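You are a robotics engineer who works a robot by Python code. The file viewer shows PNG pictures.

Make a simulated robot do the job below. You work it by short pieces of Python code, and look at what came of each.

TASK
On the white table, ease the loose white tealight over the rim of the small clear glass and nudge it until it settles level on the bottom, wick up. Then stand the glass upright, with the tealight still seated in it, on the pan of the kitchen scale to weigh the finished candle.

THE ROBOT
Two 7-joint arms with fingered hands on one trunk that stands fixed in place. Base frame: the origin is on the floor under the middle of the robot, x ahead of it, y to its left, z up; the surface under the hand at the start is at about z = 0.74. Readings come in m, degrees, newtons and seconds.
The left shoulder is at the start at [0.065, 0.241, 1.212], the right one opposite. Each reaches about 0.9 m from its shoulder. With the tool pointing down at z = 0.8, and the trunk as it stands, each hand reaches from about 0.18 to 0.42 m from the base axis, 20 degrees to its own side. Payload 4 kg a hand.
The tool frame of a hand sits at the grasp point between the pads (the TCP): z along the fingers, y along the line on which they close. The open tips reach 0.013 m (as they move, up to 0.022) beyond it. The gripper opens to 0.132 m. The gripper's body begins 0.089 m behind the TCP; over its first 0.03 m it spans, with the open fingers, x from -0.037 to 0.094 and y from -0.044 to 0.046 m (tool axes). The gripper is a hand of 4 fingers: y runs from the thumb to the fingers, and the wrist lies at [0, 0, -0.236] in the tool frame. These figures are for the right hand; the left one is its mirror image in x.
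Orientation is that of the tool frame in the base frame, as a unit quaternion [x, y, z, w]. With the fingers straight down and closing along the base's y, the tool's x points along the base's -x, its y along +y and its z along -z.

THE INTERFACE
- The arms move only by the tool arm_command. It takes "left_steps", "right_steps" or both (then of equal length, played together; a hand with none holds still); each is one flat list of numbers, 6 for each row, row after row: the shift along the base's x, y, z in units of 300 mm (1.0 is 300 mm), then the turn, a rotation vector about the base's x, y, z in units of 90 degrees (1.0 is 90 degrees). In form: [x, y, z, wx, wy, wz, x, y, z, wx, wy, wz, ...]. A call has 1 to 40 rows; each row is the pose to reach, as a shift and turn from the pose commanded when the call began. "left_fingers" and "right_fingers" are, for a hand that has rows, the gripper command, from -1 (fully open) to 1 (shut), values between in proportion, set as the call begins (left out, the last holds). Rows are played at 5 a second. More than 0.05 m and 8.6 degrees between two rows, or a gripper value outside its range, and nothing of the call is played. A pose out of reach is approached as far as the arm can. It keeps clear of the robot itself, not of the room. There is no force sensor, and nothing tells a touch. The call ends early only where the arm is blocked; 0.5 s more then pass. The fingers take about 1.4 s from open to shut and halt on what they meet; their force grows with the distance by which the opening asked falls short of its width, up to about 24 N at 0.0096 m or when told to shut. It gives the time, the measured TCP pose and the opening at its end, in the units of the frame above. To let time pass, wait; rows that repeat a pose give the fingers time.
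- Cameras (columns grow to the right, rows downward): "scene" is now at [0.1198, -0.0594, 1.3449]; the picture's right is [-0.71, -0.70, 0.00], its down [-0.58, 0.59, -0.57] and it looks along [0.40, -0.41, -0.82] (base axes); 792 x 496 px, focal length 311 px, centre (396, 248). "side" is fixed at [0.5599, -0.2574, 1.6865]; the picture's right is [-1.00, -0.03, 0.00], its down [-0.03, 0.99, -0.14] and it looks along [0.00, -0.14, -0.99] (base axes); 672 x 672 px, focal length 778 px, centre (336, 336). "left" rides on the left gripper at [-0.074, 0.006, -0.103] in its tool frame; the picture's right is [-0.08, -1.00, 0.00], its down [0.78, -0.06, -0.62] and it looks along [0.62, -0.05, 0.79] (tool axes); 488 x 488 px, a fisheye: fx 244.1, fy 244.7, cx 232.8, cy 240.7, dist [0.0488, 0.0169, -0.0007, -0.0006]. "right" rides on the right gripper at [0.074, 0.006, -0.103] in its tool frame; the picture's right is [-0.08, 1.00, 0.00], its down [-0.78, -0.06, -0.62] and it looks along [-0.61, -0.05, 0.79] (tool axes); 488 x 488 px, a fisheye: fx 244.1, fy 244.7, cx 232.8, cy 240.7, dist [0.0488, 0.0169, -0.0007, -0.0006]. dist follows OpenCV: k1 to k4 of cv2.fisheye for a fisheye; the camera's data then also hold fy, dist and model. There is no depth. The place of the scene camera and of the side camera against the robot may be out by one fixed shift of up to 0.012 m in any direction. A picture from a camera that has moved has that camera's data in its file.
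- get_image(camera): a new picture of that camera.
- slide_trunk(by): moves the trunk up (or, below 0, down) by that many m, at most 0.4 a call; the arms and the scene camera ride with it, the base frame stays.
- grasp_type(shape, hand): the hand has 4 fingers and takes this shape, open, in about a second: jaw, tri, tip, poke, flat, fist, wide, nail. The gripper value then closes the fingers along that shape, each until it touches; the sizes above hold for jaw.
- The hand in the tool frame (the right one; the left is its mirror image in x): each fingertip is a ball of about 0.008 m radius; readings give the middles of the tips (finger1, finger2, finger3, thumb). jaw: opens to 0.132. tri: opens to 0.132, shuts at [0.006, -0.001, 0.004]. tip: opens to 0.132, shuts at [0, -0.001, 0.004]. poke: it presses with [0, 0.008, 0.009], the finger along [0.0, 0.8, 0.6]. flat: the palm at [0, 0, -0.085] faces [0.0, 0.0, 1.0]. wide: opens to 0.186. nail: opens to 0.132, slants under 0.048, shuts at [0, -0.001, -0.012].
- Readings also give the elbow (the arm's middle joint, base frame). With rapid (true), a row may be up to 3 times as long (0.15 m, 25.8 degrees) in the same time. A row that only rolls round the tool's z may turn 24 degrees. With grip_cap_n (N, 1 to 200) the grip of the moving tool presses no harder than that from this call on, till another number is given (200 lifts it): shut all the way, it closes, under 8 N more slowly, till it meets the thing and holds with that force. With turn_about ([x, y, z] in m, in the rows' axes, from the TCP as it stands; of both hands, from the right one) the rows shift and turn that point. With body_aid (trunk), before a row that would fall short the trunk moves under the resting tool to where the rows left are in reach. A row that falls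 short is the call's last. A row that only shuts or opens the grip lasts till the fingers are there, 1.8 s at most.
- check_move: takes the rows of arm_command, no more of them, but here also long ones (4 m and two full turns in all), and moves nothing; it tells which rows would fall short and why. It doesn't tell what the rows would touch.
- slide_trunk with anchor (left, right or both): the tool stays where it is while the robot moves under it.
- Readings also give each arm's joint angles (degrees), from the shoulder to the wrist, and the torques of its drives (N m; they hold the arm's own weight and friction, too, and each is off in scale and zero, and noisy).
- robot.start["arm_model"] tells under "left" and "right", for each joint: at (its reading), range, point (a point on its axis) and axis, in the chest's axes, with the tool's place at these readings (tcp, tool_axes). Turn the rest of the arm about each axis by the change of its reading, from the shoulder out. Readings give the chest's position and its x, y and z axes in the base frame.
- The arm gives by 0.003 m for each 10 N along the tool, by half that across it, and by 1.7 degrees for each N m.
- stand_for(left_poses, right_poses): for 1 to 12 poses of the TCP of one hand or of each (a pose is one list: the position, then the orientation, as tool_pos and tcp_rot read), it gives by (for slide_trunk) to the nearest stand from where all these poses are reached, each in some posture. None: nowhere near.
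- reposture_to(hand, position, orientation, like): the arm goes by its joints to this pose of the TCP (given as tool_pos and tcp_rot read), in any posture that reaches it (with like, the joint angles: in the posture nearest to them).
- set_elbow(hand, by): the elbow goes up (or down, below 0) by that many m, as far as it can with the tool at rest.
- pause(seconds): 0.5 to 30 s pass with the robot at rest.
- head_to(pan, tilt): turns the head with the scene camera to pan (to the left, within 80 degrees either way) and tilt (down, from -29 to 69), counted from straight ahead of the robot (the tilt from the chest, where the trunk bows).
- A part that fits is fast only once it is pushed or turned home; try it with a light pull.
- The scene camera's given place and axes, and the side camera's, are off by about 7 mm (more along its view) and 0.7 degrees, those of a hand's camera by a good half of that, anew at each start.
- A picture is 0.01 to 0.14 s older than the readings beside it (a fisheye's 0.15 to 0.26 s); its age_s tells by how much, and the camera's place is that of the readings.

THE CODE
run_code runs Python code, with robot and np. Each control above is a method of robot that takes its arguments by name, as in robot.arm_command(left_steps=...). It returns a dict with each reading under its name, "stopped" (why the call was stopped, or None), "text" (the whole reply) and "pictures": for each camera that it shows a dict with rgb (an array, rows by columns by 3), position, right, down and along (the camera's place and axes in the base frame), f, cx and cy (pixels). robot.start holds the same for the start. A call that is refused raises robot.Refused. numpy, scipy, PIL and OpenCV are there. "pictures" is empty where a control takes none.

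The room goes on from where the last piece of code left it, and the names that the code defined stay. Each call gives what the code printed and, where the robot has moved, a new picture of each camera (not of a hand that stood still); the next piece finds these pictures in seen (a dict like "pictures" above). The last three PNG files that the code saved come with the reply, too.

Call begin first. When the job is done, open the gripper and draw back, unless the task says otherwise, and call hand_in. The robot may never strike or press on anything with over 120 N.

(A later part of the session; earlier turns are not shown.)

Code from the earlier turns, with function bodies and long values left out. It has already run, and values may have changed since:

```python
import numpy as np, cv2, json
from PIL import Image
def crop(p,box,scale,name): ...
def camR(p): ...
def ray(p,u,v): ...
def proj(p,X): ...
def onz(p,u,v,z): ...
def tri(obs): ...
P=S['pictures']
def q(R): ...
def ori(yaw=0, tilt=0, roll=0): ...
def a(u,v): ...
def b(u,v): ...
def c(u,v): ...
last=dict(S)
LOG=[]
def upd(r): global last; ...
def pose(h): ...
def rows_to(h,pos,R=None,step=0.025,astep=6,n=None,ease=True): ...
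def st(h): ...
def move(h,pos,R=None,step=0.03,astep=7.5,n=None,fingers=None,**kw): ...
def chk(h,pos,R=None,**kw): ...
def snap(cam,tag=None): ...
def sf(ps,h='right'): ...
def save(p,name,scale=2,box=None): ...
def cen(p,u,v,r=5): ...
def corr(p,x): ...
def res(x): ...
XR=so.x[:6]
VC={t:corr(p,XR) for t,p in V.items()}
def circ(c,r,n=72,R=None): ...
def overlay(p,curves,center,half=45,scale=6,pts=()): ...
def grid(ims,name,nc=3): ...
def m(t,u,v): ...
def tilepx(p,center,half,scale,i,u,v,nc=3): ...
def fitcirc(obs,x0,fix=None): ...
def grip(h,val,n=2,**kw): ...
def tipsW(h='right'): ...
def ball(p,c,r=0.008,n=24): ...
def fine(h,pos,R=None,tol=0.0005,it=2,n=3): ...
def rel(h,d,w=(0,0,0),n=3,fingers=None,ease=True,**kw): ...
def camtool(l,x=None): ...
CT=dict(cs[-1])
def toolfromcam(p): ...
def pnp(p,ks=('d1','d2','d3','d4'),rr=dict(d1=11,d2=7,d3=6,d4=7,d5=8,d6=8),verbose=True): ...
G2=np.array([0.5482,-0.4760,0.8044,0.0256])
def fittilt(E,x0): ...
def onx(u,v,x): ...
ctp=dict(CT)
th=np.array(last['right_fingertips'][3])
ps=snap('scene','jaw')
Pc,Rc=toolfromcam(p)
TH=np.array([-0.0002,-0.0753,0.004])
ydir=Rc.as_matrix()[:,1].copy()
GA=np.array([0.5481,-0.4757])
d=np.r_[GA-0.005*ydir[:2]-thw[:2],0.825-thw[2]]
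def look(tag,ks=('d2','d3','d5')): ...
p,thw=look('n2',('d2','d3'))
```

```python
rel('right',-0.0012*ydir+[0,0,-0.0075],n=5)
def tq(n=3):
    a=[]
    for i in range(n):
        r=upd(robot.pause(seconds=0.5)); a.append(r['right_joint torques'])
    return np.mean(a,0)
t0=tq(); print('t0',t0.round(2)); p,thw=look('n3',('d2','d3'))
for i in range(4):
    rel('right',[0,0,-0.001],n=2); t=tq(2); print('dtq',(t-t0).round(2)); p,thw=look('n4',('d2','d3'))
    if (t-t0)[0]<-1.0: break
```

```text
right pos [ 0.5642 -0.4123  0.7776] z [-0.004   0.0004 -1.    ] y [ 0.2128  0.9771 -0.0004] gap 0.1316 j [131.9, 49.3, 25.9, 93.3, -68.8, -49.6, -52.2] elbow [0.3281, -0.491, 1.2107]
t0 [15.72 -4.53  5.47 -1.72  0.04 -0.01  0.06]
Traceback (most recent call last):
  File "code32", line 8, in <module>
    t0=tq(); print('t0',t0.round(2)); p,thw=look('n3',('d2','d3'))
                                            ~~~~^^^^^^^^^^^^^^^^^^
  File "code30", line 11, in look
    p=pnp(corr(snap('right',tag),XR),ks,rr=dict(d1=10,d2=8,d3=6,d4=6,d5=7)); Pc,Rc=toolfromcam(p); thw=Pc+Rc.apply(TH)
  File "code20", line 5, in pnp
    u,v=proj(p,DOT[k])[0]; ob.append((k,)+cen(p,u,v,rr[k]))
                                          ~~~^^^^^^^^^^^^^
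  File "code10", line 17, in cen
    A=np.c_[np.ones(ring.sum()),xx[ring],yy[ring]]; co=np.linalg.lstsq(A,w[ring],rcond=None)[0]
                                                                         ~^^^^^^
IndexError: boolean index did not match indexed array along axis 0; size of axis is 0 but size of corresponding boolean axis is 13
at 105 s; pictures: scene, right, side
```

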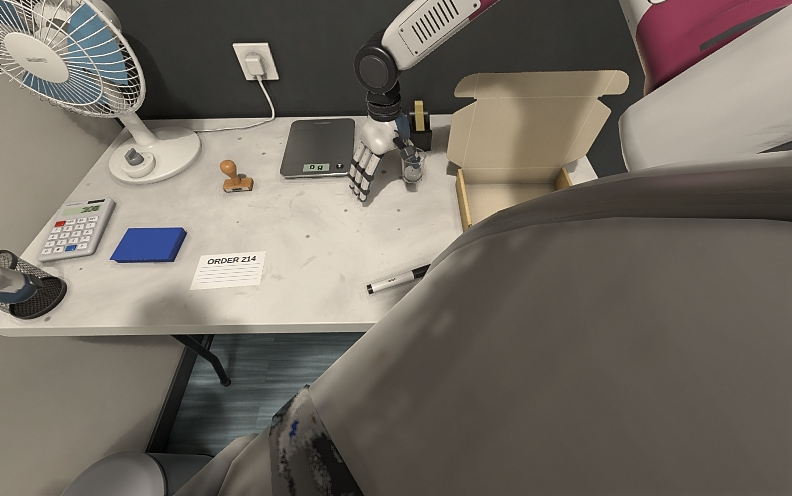

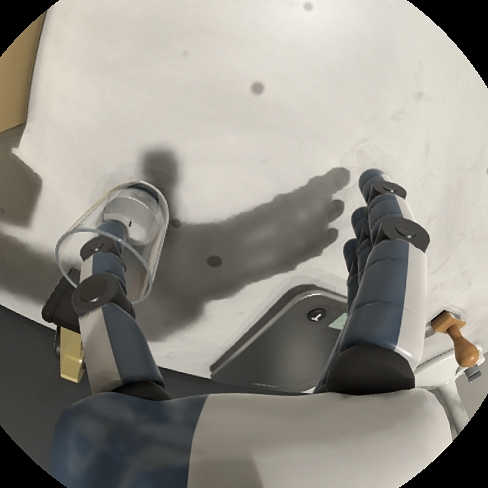

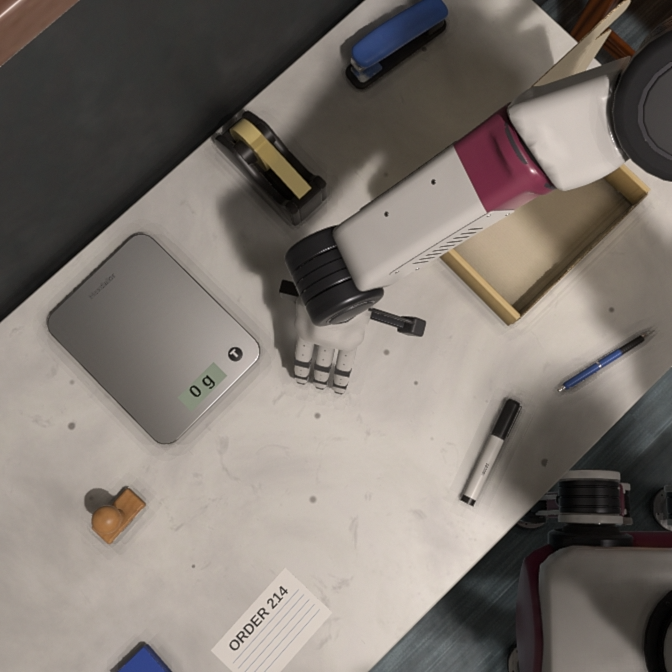

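```python
p,thw=look('n3',('d2','d1'))
seq=[p['rgb']]
for i in range(4):
    rel('right',[0,0,-0.001],n=2); t=tq(2); print('dtq',(t-t0).round(2)); p,thw=look('n4',('d2','d1')); seq.append(p['rgb'])
    if (t-t0)[0]<-1.2 or thw[2]<0.7697: break
Image.fromarray(np.hstack([np.array(Image.fromarray(s).crop((90,175,170,255)).resize((400,400),Image.BICUBIC)) for s in seq])).save('c.png')
```

```text
pnp [ 0.42 -0.57 -0.94] [ 0.03  0.12 -0.11] res [-0.08 -0.1   0.16  0.08] before [ 0.98 -2.17  1.15 -0.66]
thumb [ 0.5467 -0.4845  0.7748] off y,x (mm) -8.873697887106825 -0.4370430640324671 tips [-0.0003, -0.0762, 0.003] tq [15.77, -4.51, 5.45, -1.74, 0.04, 0.01, 0.06]
right pos [ 0.5631 -0.412   0.7774] z [-0.004   0.0004 -1.    ] y [ 0.2128  0.9771 -0.0004] gap 0.1316 j [131.8, 49.2, 25.9, 93.2, -68.8, -49.4, -52.2] elbow [0.3284, -0.4927, 1.2109]
dtq [ 0.01 -0.09 -0.04  0.03 -0.    0.01  0.  ]
pnp [ 0.36 -1.11 -1.59] [ 0.08  0.11 -0.11] res [-0.07 -0.15  0.13  0.1 ] before [ 0.95 -3.97  0.93 -1.45]
thumb [ 0.5468 -0.4844  0.7739] off y,x (mm) -8.752125047641337 -0.5071480649613379 tips [-0.0003, -0.0762, 0.003] tq [15.72, -4.47, 5.46, -1.68, 0.04, 0.0, 0.06]
right pos [ 0.5644 -0.4118  0.7763] z [-0.004   0.0004 -1.    ] y [ 0.2128  0.9771 -0.0004] gap 0.1316 j [131.6, 49.2, 25.9, 93.2, -68.8, -49.3, -52.2] elbow [0.3303, -0.493, 1.212]
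dtq [-0.05 -0.11 -0.01  0.07  0.04  0.03  0.01]
pnp [ 0.58 -0.47 -1.22] [ 0.02  0.14 -0.12] res [-0.08 -0.12  0.17  0.11] before [ 1.43 -2.29  1.44 -0.39]
thumb [ 0.5467 -0.4845  0.7729] off y,x (mm) -8.901173520653247 -0.47523266993841823 tips [0.0003, -0.0756, 0.0028] tq [15.6, -4.41, 5.49, -1.72, 0.09, 0.03, 0.07]
right pos [ 0.5634 -0.4115  0.7745] z [-0.0042 -0.0016 -1.    ] y [ 0.2128  0.9771 -0.0024] gap 0.1311 j [131.5, 49.1, 25.9, 93.1, -68.8, -49.2, -52.2] elbow [0.3307, -0.4935, 1.2131]
dtq [-0.33 -0.19 -0.58  0.11 -0.03 -0.05  0.04]
pnp [ 0.58 -0.88 -1.29] [ 0.06  0.13 -0.11] res [-0.07 -0.12  0.15  0.09] before [ 1.43 -3.19  1.36 -1.11]
thumb [ 0.5467 -0.4844  0.7726] off y,x (mm) -8.789606889015984 -0.44460237945283126 tips [0.0001, -0.0754, 0.0044] tq [15.21, -4.69, 4.89, -1.65, 0.03, -0.02, 0.08]
right pos [ 0.564  -0.4123  0.7737] z [-0.0042 -0.0016 -1.    ] y [ 0.2128  0.9771 -0.0024] gap 0.1318 j [131.4, 49.0, 25.8, 93.1, -68.9, -49.1, -52.0] elbow [0.3315, -0.4905, 1.2093]
dtq [-0.89  0.01 -0.43  0.26  0.12  0.12  0.01]
pnp [ 0.34 -0.84 -2.49] [ 0.04  0.1  -0.12] res [-0.06 -0.2   0.12  0.19] before [ 1.1  -4.51  0.81 -0.72]
thumb [ 0.5466 -0.4845  0.772 ] off y,x (mm) -8.902463200575335 -0.4286960698655565 tips [0.0012, -0.0764, 0.004] tq [14.7, -4.3, 5.05, -1.53, 0.17, 0.12, 0.08]
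at 112 s; pictures: scene, right, side, a.png, b.png, c.png
```

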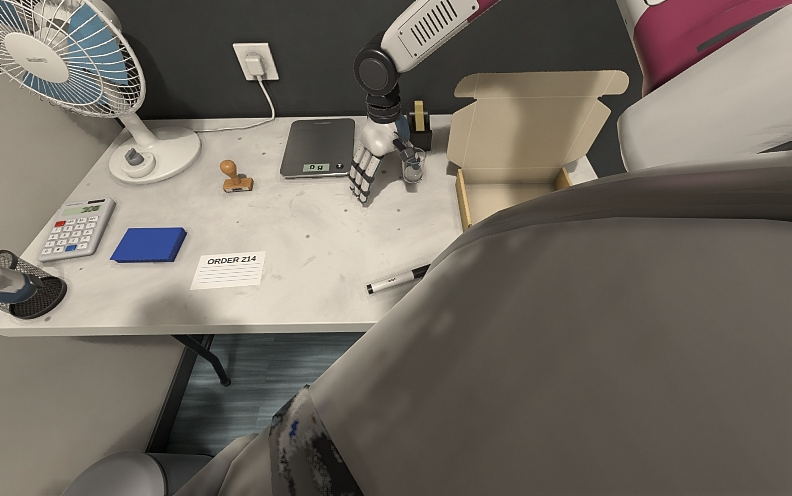

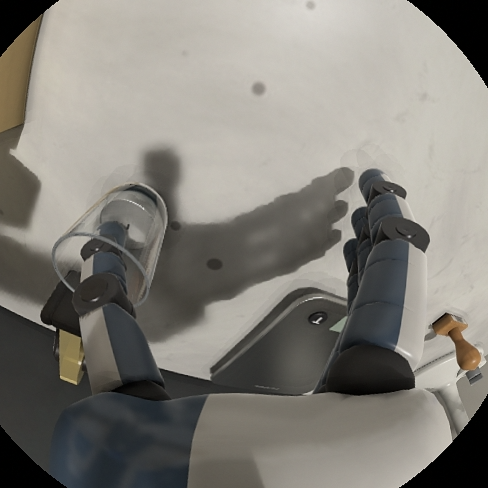

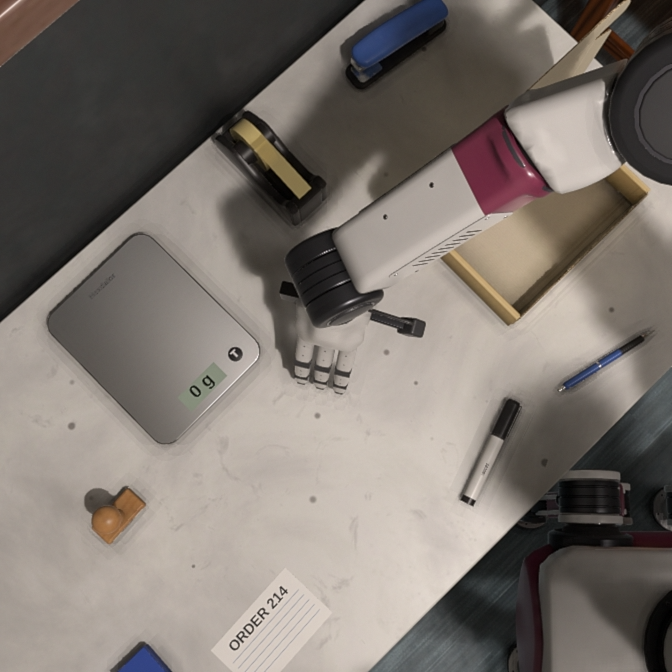

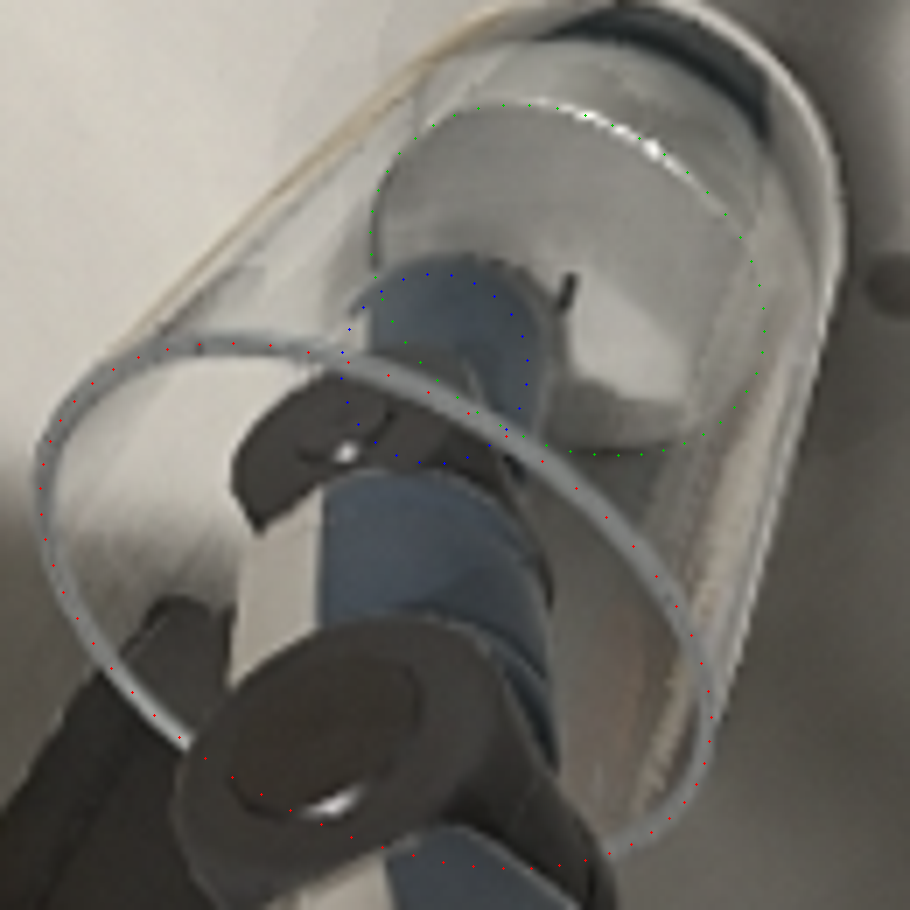

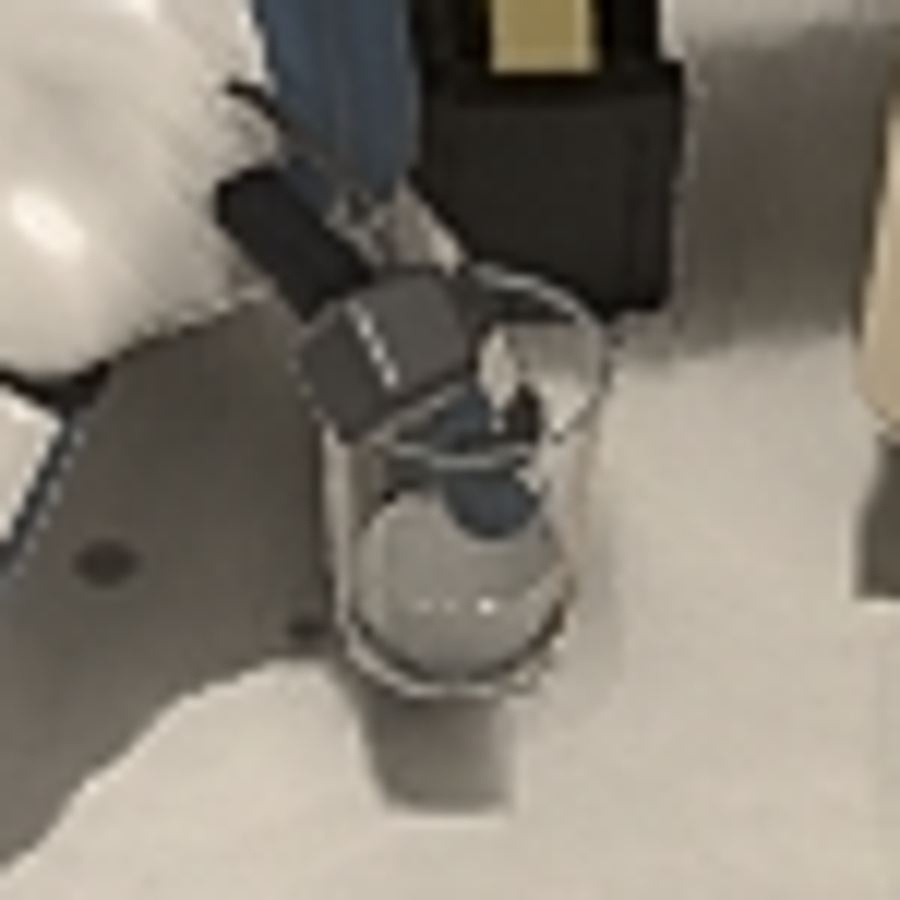

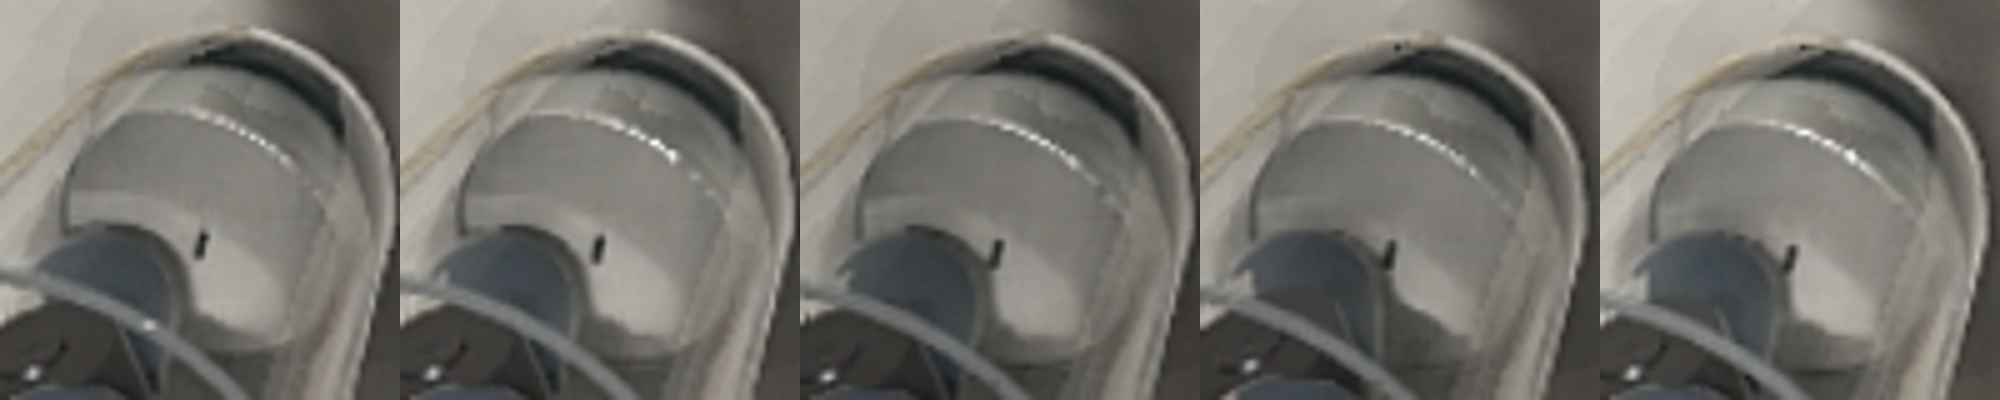

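```python
rel('right',[0,0,0.012],n=4)
rel('right',0.004*ydir+[0,0,0.055],n=10)
move('right',[0.585,-0.37,0.87],ori(-45,0))
robot.pause(seconds=0.6)
pA=corr(snap('right','sc1'),XR)
pJ=corr([l for l in LOG if l['tag']=='jaw' and l['cam']=='right'][0]['p'],XR)
pK=corr([l for l in LOG if l['tag']=='poke' and l['cam']=='right'][0]['p'],XR)
save(pJ,'a.png',6,(175,220,355,360)); save(VC['cal6'],'b.png',6,(255,50,415,245)); save(pK,'c.png',6,(305,0,488,155))
```

```text
right pos [ 0.5638 -0.4108  0.7848] z [-0.004   0.0004 -1.    ] y [ 0.2109  0.9775 -0.0004] gap 0.1317 j [133.2, 49.4, 25.6, 93.7, -68.4, -50.3, -52.4] elbow [0.3242, -0.4949, 1.2175]
right pos [ 0.564  -0.4083  0.8397] z [-0.004   0.0004 -1.    ] y [ 0.2109  0.9775 -0.0004] gap 0.1317 j [139.7, 50.8, 26.5, 95.6, -67.1, -56.9, -52.6] elbow [0.3084, -0.5017, 1.2391]
right pos [ 0.5851 -0.3688  0.8705] z [-0.0026 -0.0011 -1.    ] y [ 0.7075  0.7068 -0.0026] gap 0.1317 j [142.5, 42.6, 25.2, 94.4, -59.4, -56.6, -19.0] elbow [0.3293, -0.4646, 1.2715]
at 120 s; pictures: scene, right, side, a.png, b.png, c.png
```

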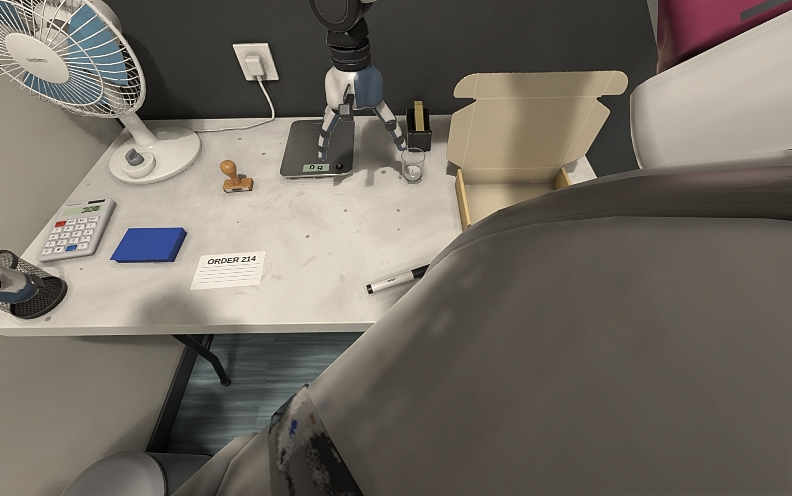

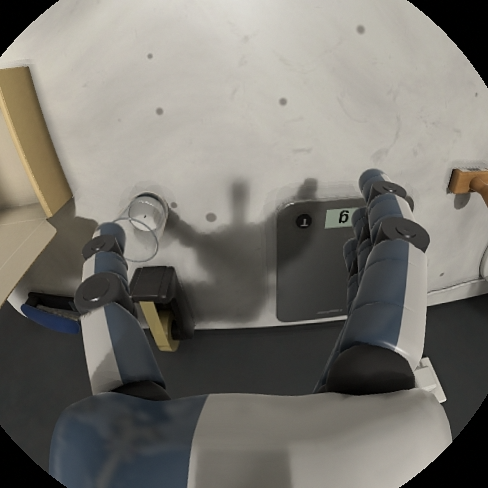

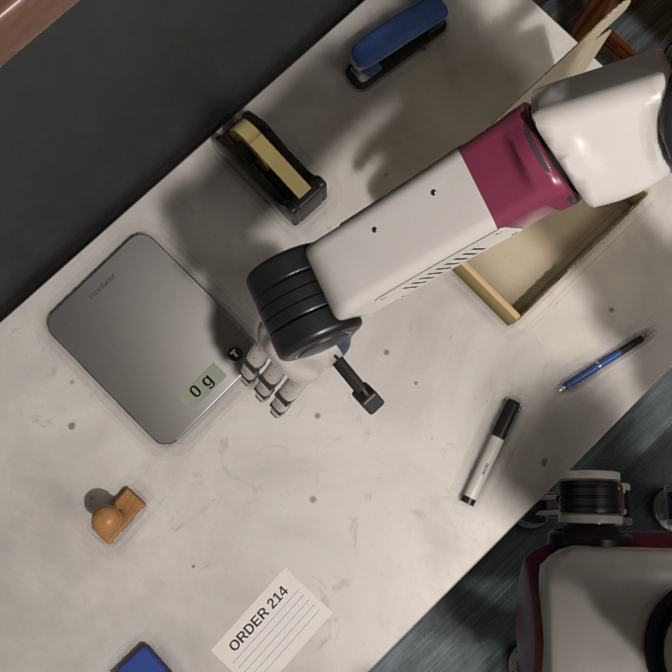

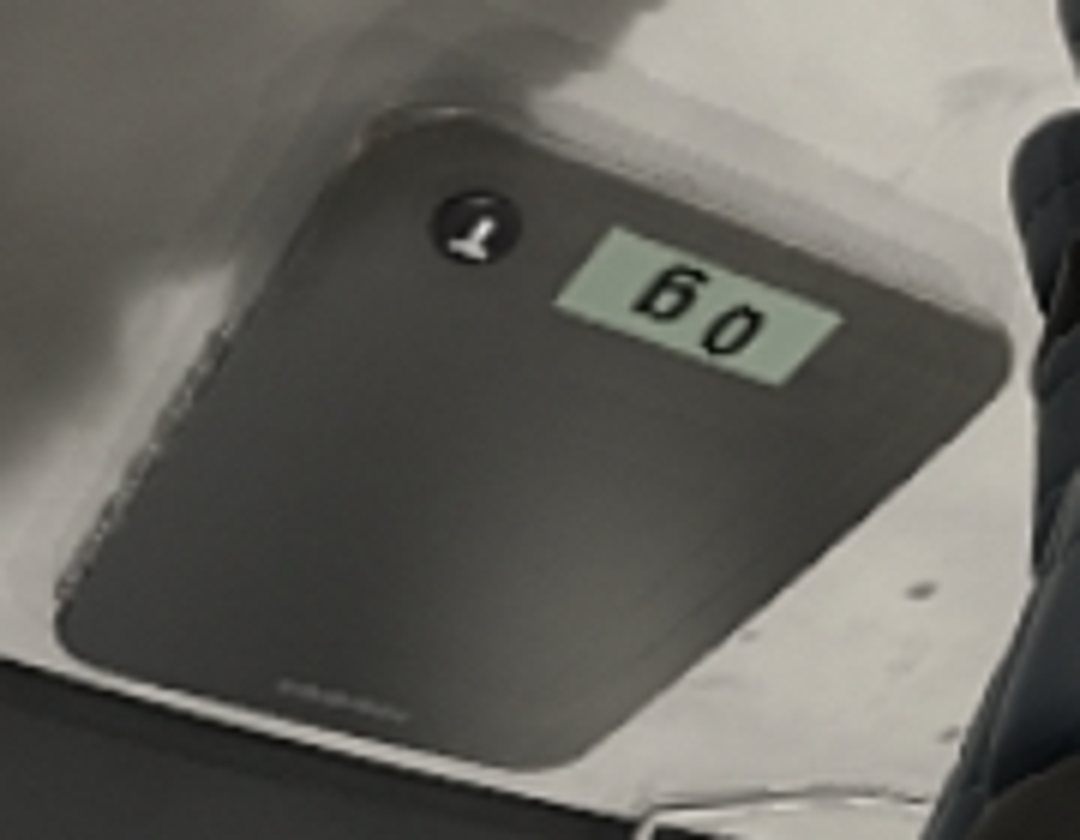

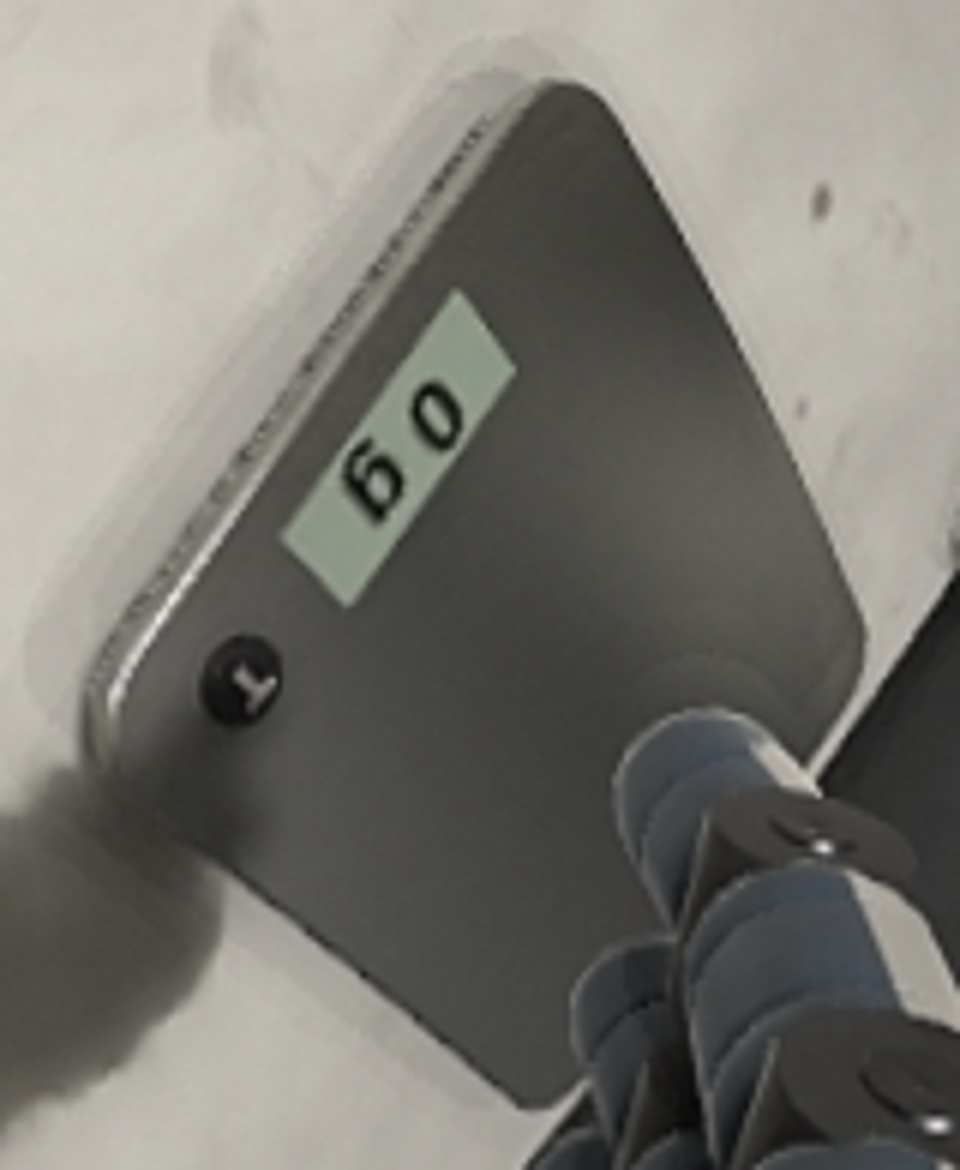

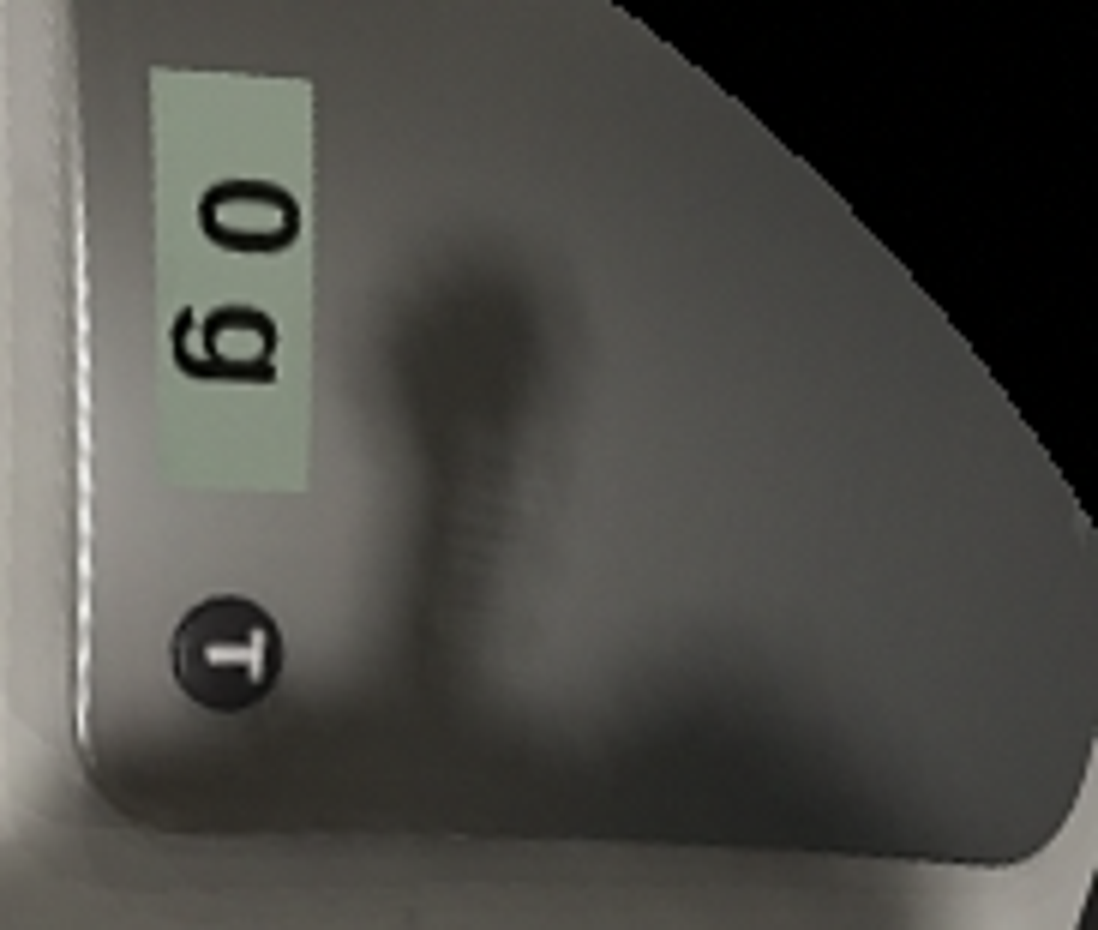

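```python
def cp(p,x0,y0,u,v,s=6): return (p,x0+(u+.5)/s-.5,y0+(v+.5)/s-.5)
J=lambda u,v: cp(pJ,175,220,u,v); B=lambda u,v: cp(VC['cal6'],255,50,u,v); K=lambda u,v: cp(pK,305,0,u,v)
cs_=[tri([J(612,226),B(280,538),K(163,485)]),tri([J(553,302),B(347,609),K(306,492)]),tri([J(845,317),B(458,287),K(150,67)]),tri([J(781,387),B(518,369),K(312,80)])]
for c_ in cs_: print(c_)
ZP=np.mean([c_[0][2] for c_ in cs_]); print('pan z',ZP)
cor=[onz(*J(u,v),ZP) for u,v in [(430,115),(1008,350),(555,768),(62,640)]]; print(cor,np.mean(cor,0))
print('side',onz(P['side'],154,338,ZP), onz(P['side'],235,354,0.7593))
for yaw in (-45,-70,-90,-110,-135):
    print(yaw,[sf([([0.78,-0.385,z],ori(yaw))]) for z in (0.81,0.85,0.88)])
```

```text
(array([ 0.6892, -0.3459,  0.76  ]), array([0.001 , 0.0002, 0.0012]))
(array([ 0.7052, -0.3612,  0.7612]), array([0.001 , 0.0004, 0.0013]))
(array([ 0.7275, -0.3022,  0.7624]), array([0.0012, 0.0004, 0.0014]))
(array([ 0.7443, -0.3179,  0.7631]), array([0.0012, 0.0003, 0.0014]))
pan z 0.7616899077475281
[array([ 0.6518, -0.3737,  0.7617]), array([ 0.7528, -0.2664,  0.7617]), array([ 0.9053, -0.4009,  0.7617]), array([ 0.7953, -0.5137,  0.7617])] [ 0.7763 -0.3887  0.7617]
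side [ 0.7826 -0.3775  0.7617] [ 0.6847 -0.3618  0.7593]
-45 ['by: -0.1', 'by: -0.1', 'by: -0.1']
-70 ['by: -0.1', 'by: -0.1', 'by: -0.1']
-90 ['by: -0.1', 'by: -0.1', 'by: -0.1']
-110 ['by: -0.1', 'by: -0.1', 'by: -0.1']
-135 ['by: -0.1', 'by: -0.1', 'by: -0.1']
at 120 s; pictures: scene, side
```

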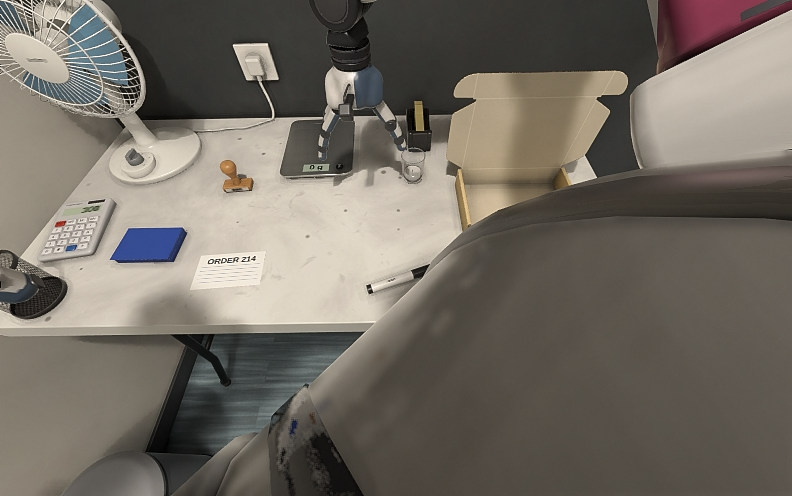

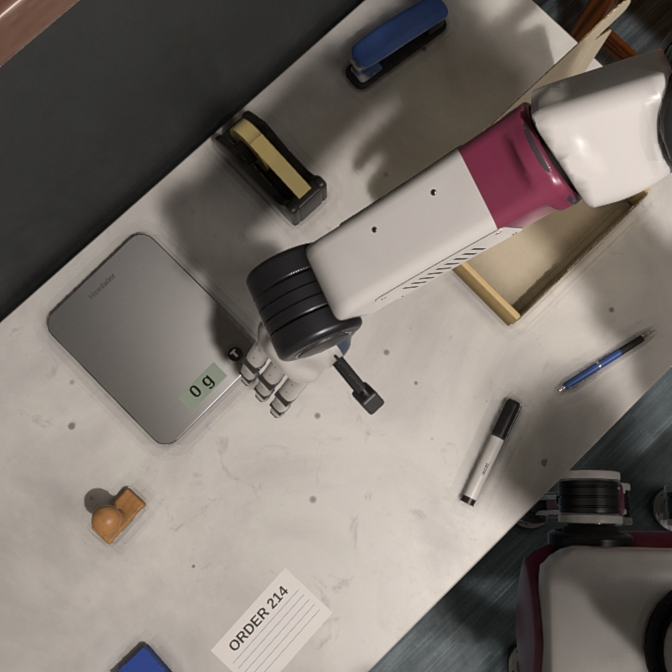

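```python
grip('right',-0.15,n=3)
RG=ori(-110)
move('right',[0.575,-0.42,0.855],RG)
move('right',[GA[0],GA[1],0.835],RG,step=0.02)
robot.pause(seconds=0.6)
def lookg(tag,ks=('d1','d2','d3','d4')):
    p=pnp(corr(snap('right',tag),XR),ks); Pc,Rc=toolfromcam(p); print('tcp',Pc,'z',Rc.as_matrix()[:,2],'glass in tool',Rc.inv().apply(G2[:3]-Pc),last['right_fingertips'])
    tw=Pc+Rc.apply(np.array(last['right_fingertips']))
    Image.fromarray(overlay(p,[circ(G2[:3],G2[3],60),circ([GA[0],GA[1],0.7625],0.0185,48)]+[ball(p,t) for t in tw],[GA[0],GA[1],0.795],120,4)).save('a.png')
    ps=snap('scene',tag); save(ps,'b.png',7,(350,60,500,210))
    return p,Pc,Rc
p,Pc,Rc=lookg('g1')
```

```text
-0.15 gap 0.0764 [[0.0231, 0.0452, 0.0043], [0.0005, 0.0466, 0.0053], [-0.0239, 0.0458, 0.0051], [0.0001, -0.0473, 0.0042]]
right pos [ 0.5751 -0.4194  0.857 ] z [ 0.0007 -0.0044 -1.    ] y [ 0.939  -0.3438  0.0021] gap 0.0763 j [144.3, 40.9, 12.9, 92.1, -51.3, -49.4, 34.9] elbow [0.3216, -0.4623, 1.2808]
right pos [ 0.5481 -0.4766  0.8339] z [ 0.0023 -0.0033 -1.    ] y [ 0.94   -0.3412  0.0033] gap 0.0763 j [147.8, 47.9, 7.5, 92.9, -54.6, -48.3, 29.8] elbow [0.2924, -0.4901, 1.2663]
pnp [-0.39 -0.62 -1.72] [ 0.09 -0.03  0.07] res [ 0.11 -0.6  -0.13  0.01  0.16 -0.2  -0.14  0.7 ] before [ 0.14 -2.84 -1.3  -2.34 -1.22 -2.52 -0.49 -1.29]
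tcp [ 0.547  -0.4752  0.835 ] z [ 0.0057 -0.0039 -1.    ] glass in tool [-0.0003  0.0012  0.0307] [[0.0231, 0.0452, 0.0043], [0.0005, 0.0466, 0.0053], [-0.0239, 0.0458, 0.0051], [0.0001, -0.0473, 0.0042]]
at 128 s; pictures: scene, right, side, a.png, b.png
```

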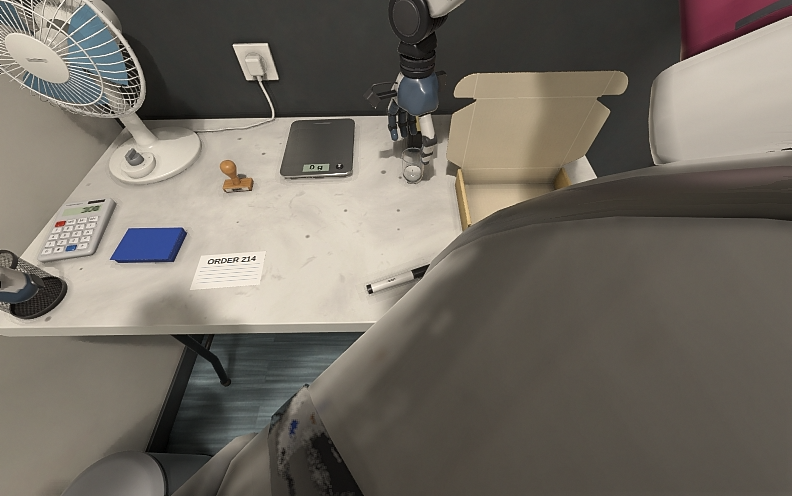

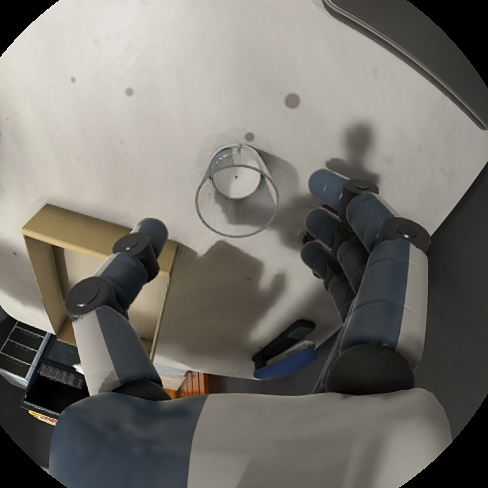

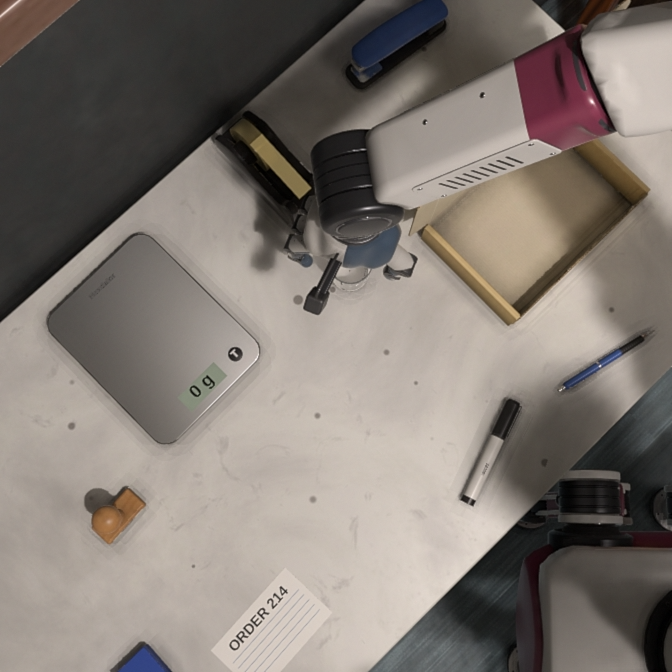

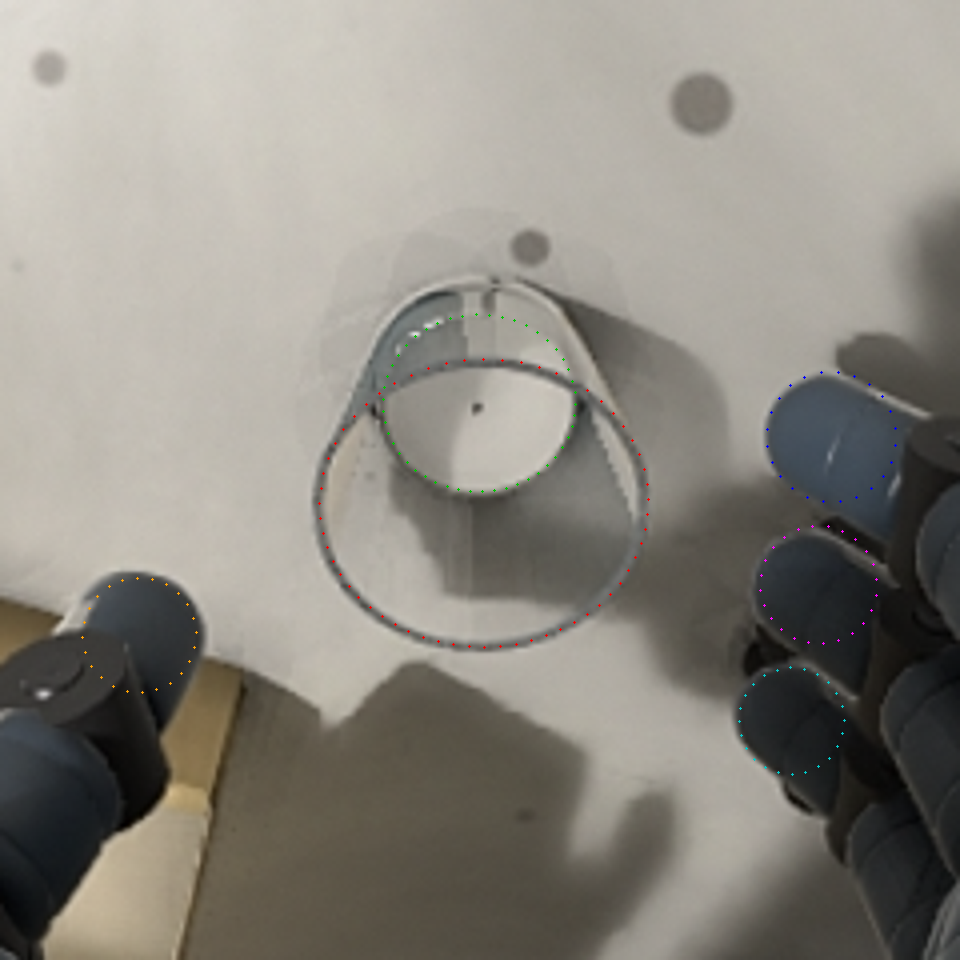

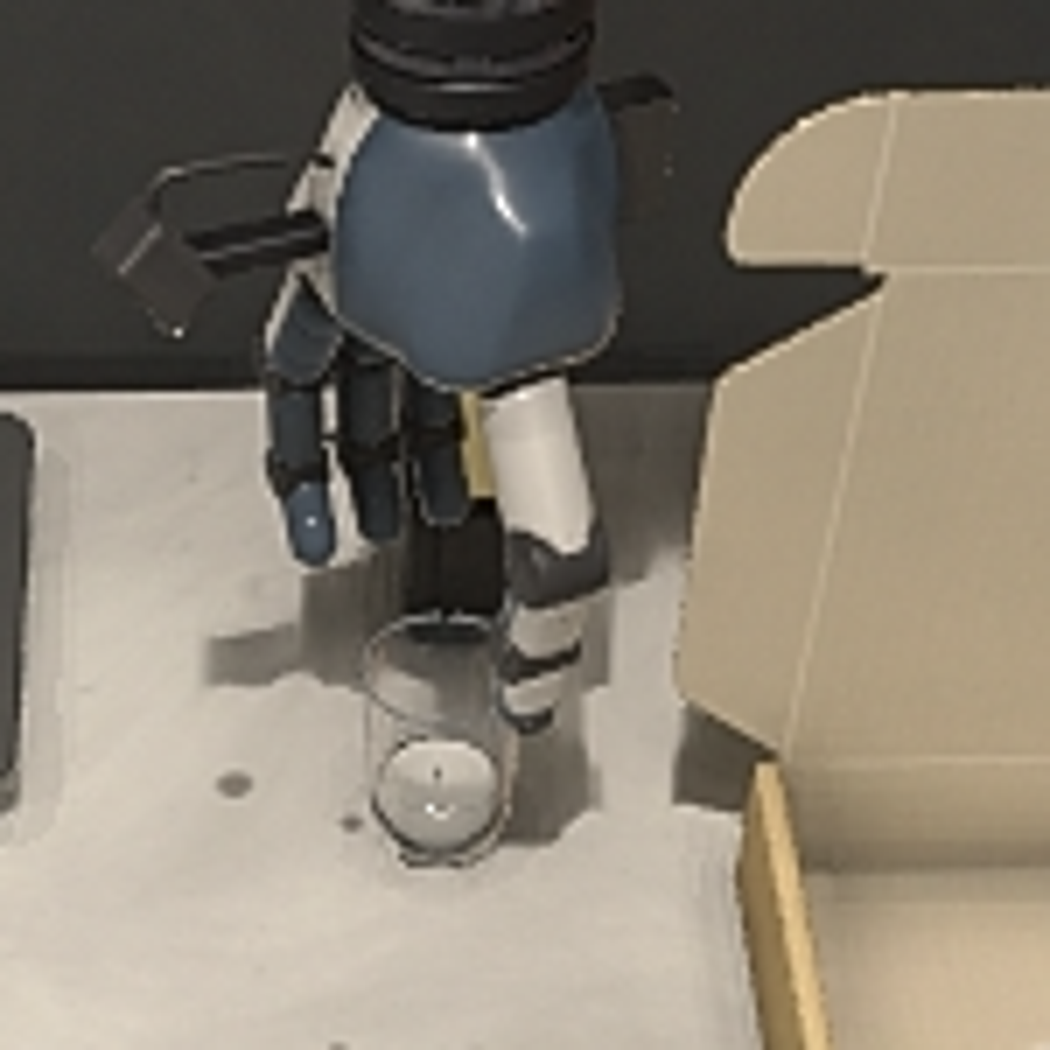

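```python
yd=Rc.as_matrix()[:,1].copy(); yd[2]=0
rel('right',0.0015*yd+[0,0,-0.042],n=10)
robot.pause(seconds=0.5)
p,Pc,Rc=lookg('g2',('d1','d2','d4'))
e=Rc.inv().apply(G2[:3]-Pc)
if abs(e[0])<0.002 and abs(e[1])<0.003:
    grip('right',0.1,n=3)
    grip('right',1.0,n=8,grip_cap_n=6)
    robot.pause(seconds=0.8)
    p,Pc,Rc=lookg('g3',('d1','d2','d4'))
```

```text
right pos [ 0.5497 -0.4775  0.7913] z [ 0.0007 -0.0044 -1.    ] y [ 0.94   -0.3412  0.0021] gap 0.0763 j [140.3, 48.0, 10.0, 90.6, -56.1, -44.3, 30.5] elbow [0.3151, -0.4939, 1.2399]
pnp [-1.34 -0.4  -2.57] [ 0.07 -0.04 -0.1 ] res [ 0.09 -0.65  0.04 -0.12 -0.18  0.72] before [-1.35 -3.96 -4.09 -2.49 -2.34 -1.64]
tcp [ 0.5495 -0.4757  0.7926] z [ 0.004  -0.0025 -1.    ] glass in tool [-0.0007 -0.0011 -0.0118] [[0.0231, 0.0452, 0.0043], [0.0005, 0.0466, 0.0053], [-0.0239, 0.0458, 0.0051], [0.0001, -0.0473, 0.0042]]
0.1 gap 0.0591 [[0.023, 0.0361, 0.0043], [-0.0001, 0.0388, 0.0051], [-0.023, 0.038, 0.0056], [0.0, -0.039, 0.004]]
1.0 gap 0.0396 [[0.0232, 0.0184, 0.0066], [-0.0001, 0.031, 0.0051], [-0.0235, 0.0209, 0.0043], [-0.0002, -0.0332, 0.0029]]
pnp [-1.41 -0.45 -2.46] [ 0.08 -0.03 -0.08] res [ 0.2  -0.63  0.08 -0.07 -0.32  0.65] before [-1.35 -3.94 -4.   -2.46 -2.55 -1.74]
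tcp [ 0.5494 -0.4757  0.7924] z [ 0.0043 -0.0024 -1.    ] glass in tool [-0.0007 -0.001  -0.012 ] [[0.0232, 0.0184, 0.0066], [-0.0001, 0.031, 0.0051], [-0.0235, 0.0209, 0.0043], [-0.0002, -0.0332, 0.0029]]
at 135 s; pictures: scene, right, side, a.png, b.png
```

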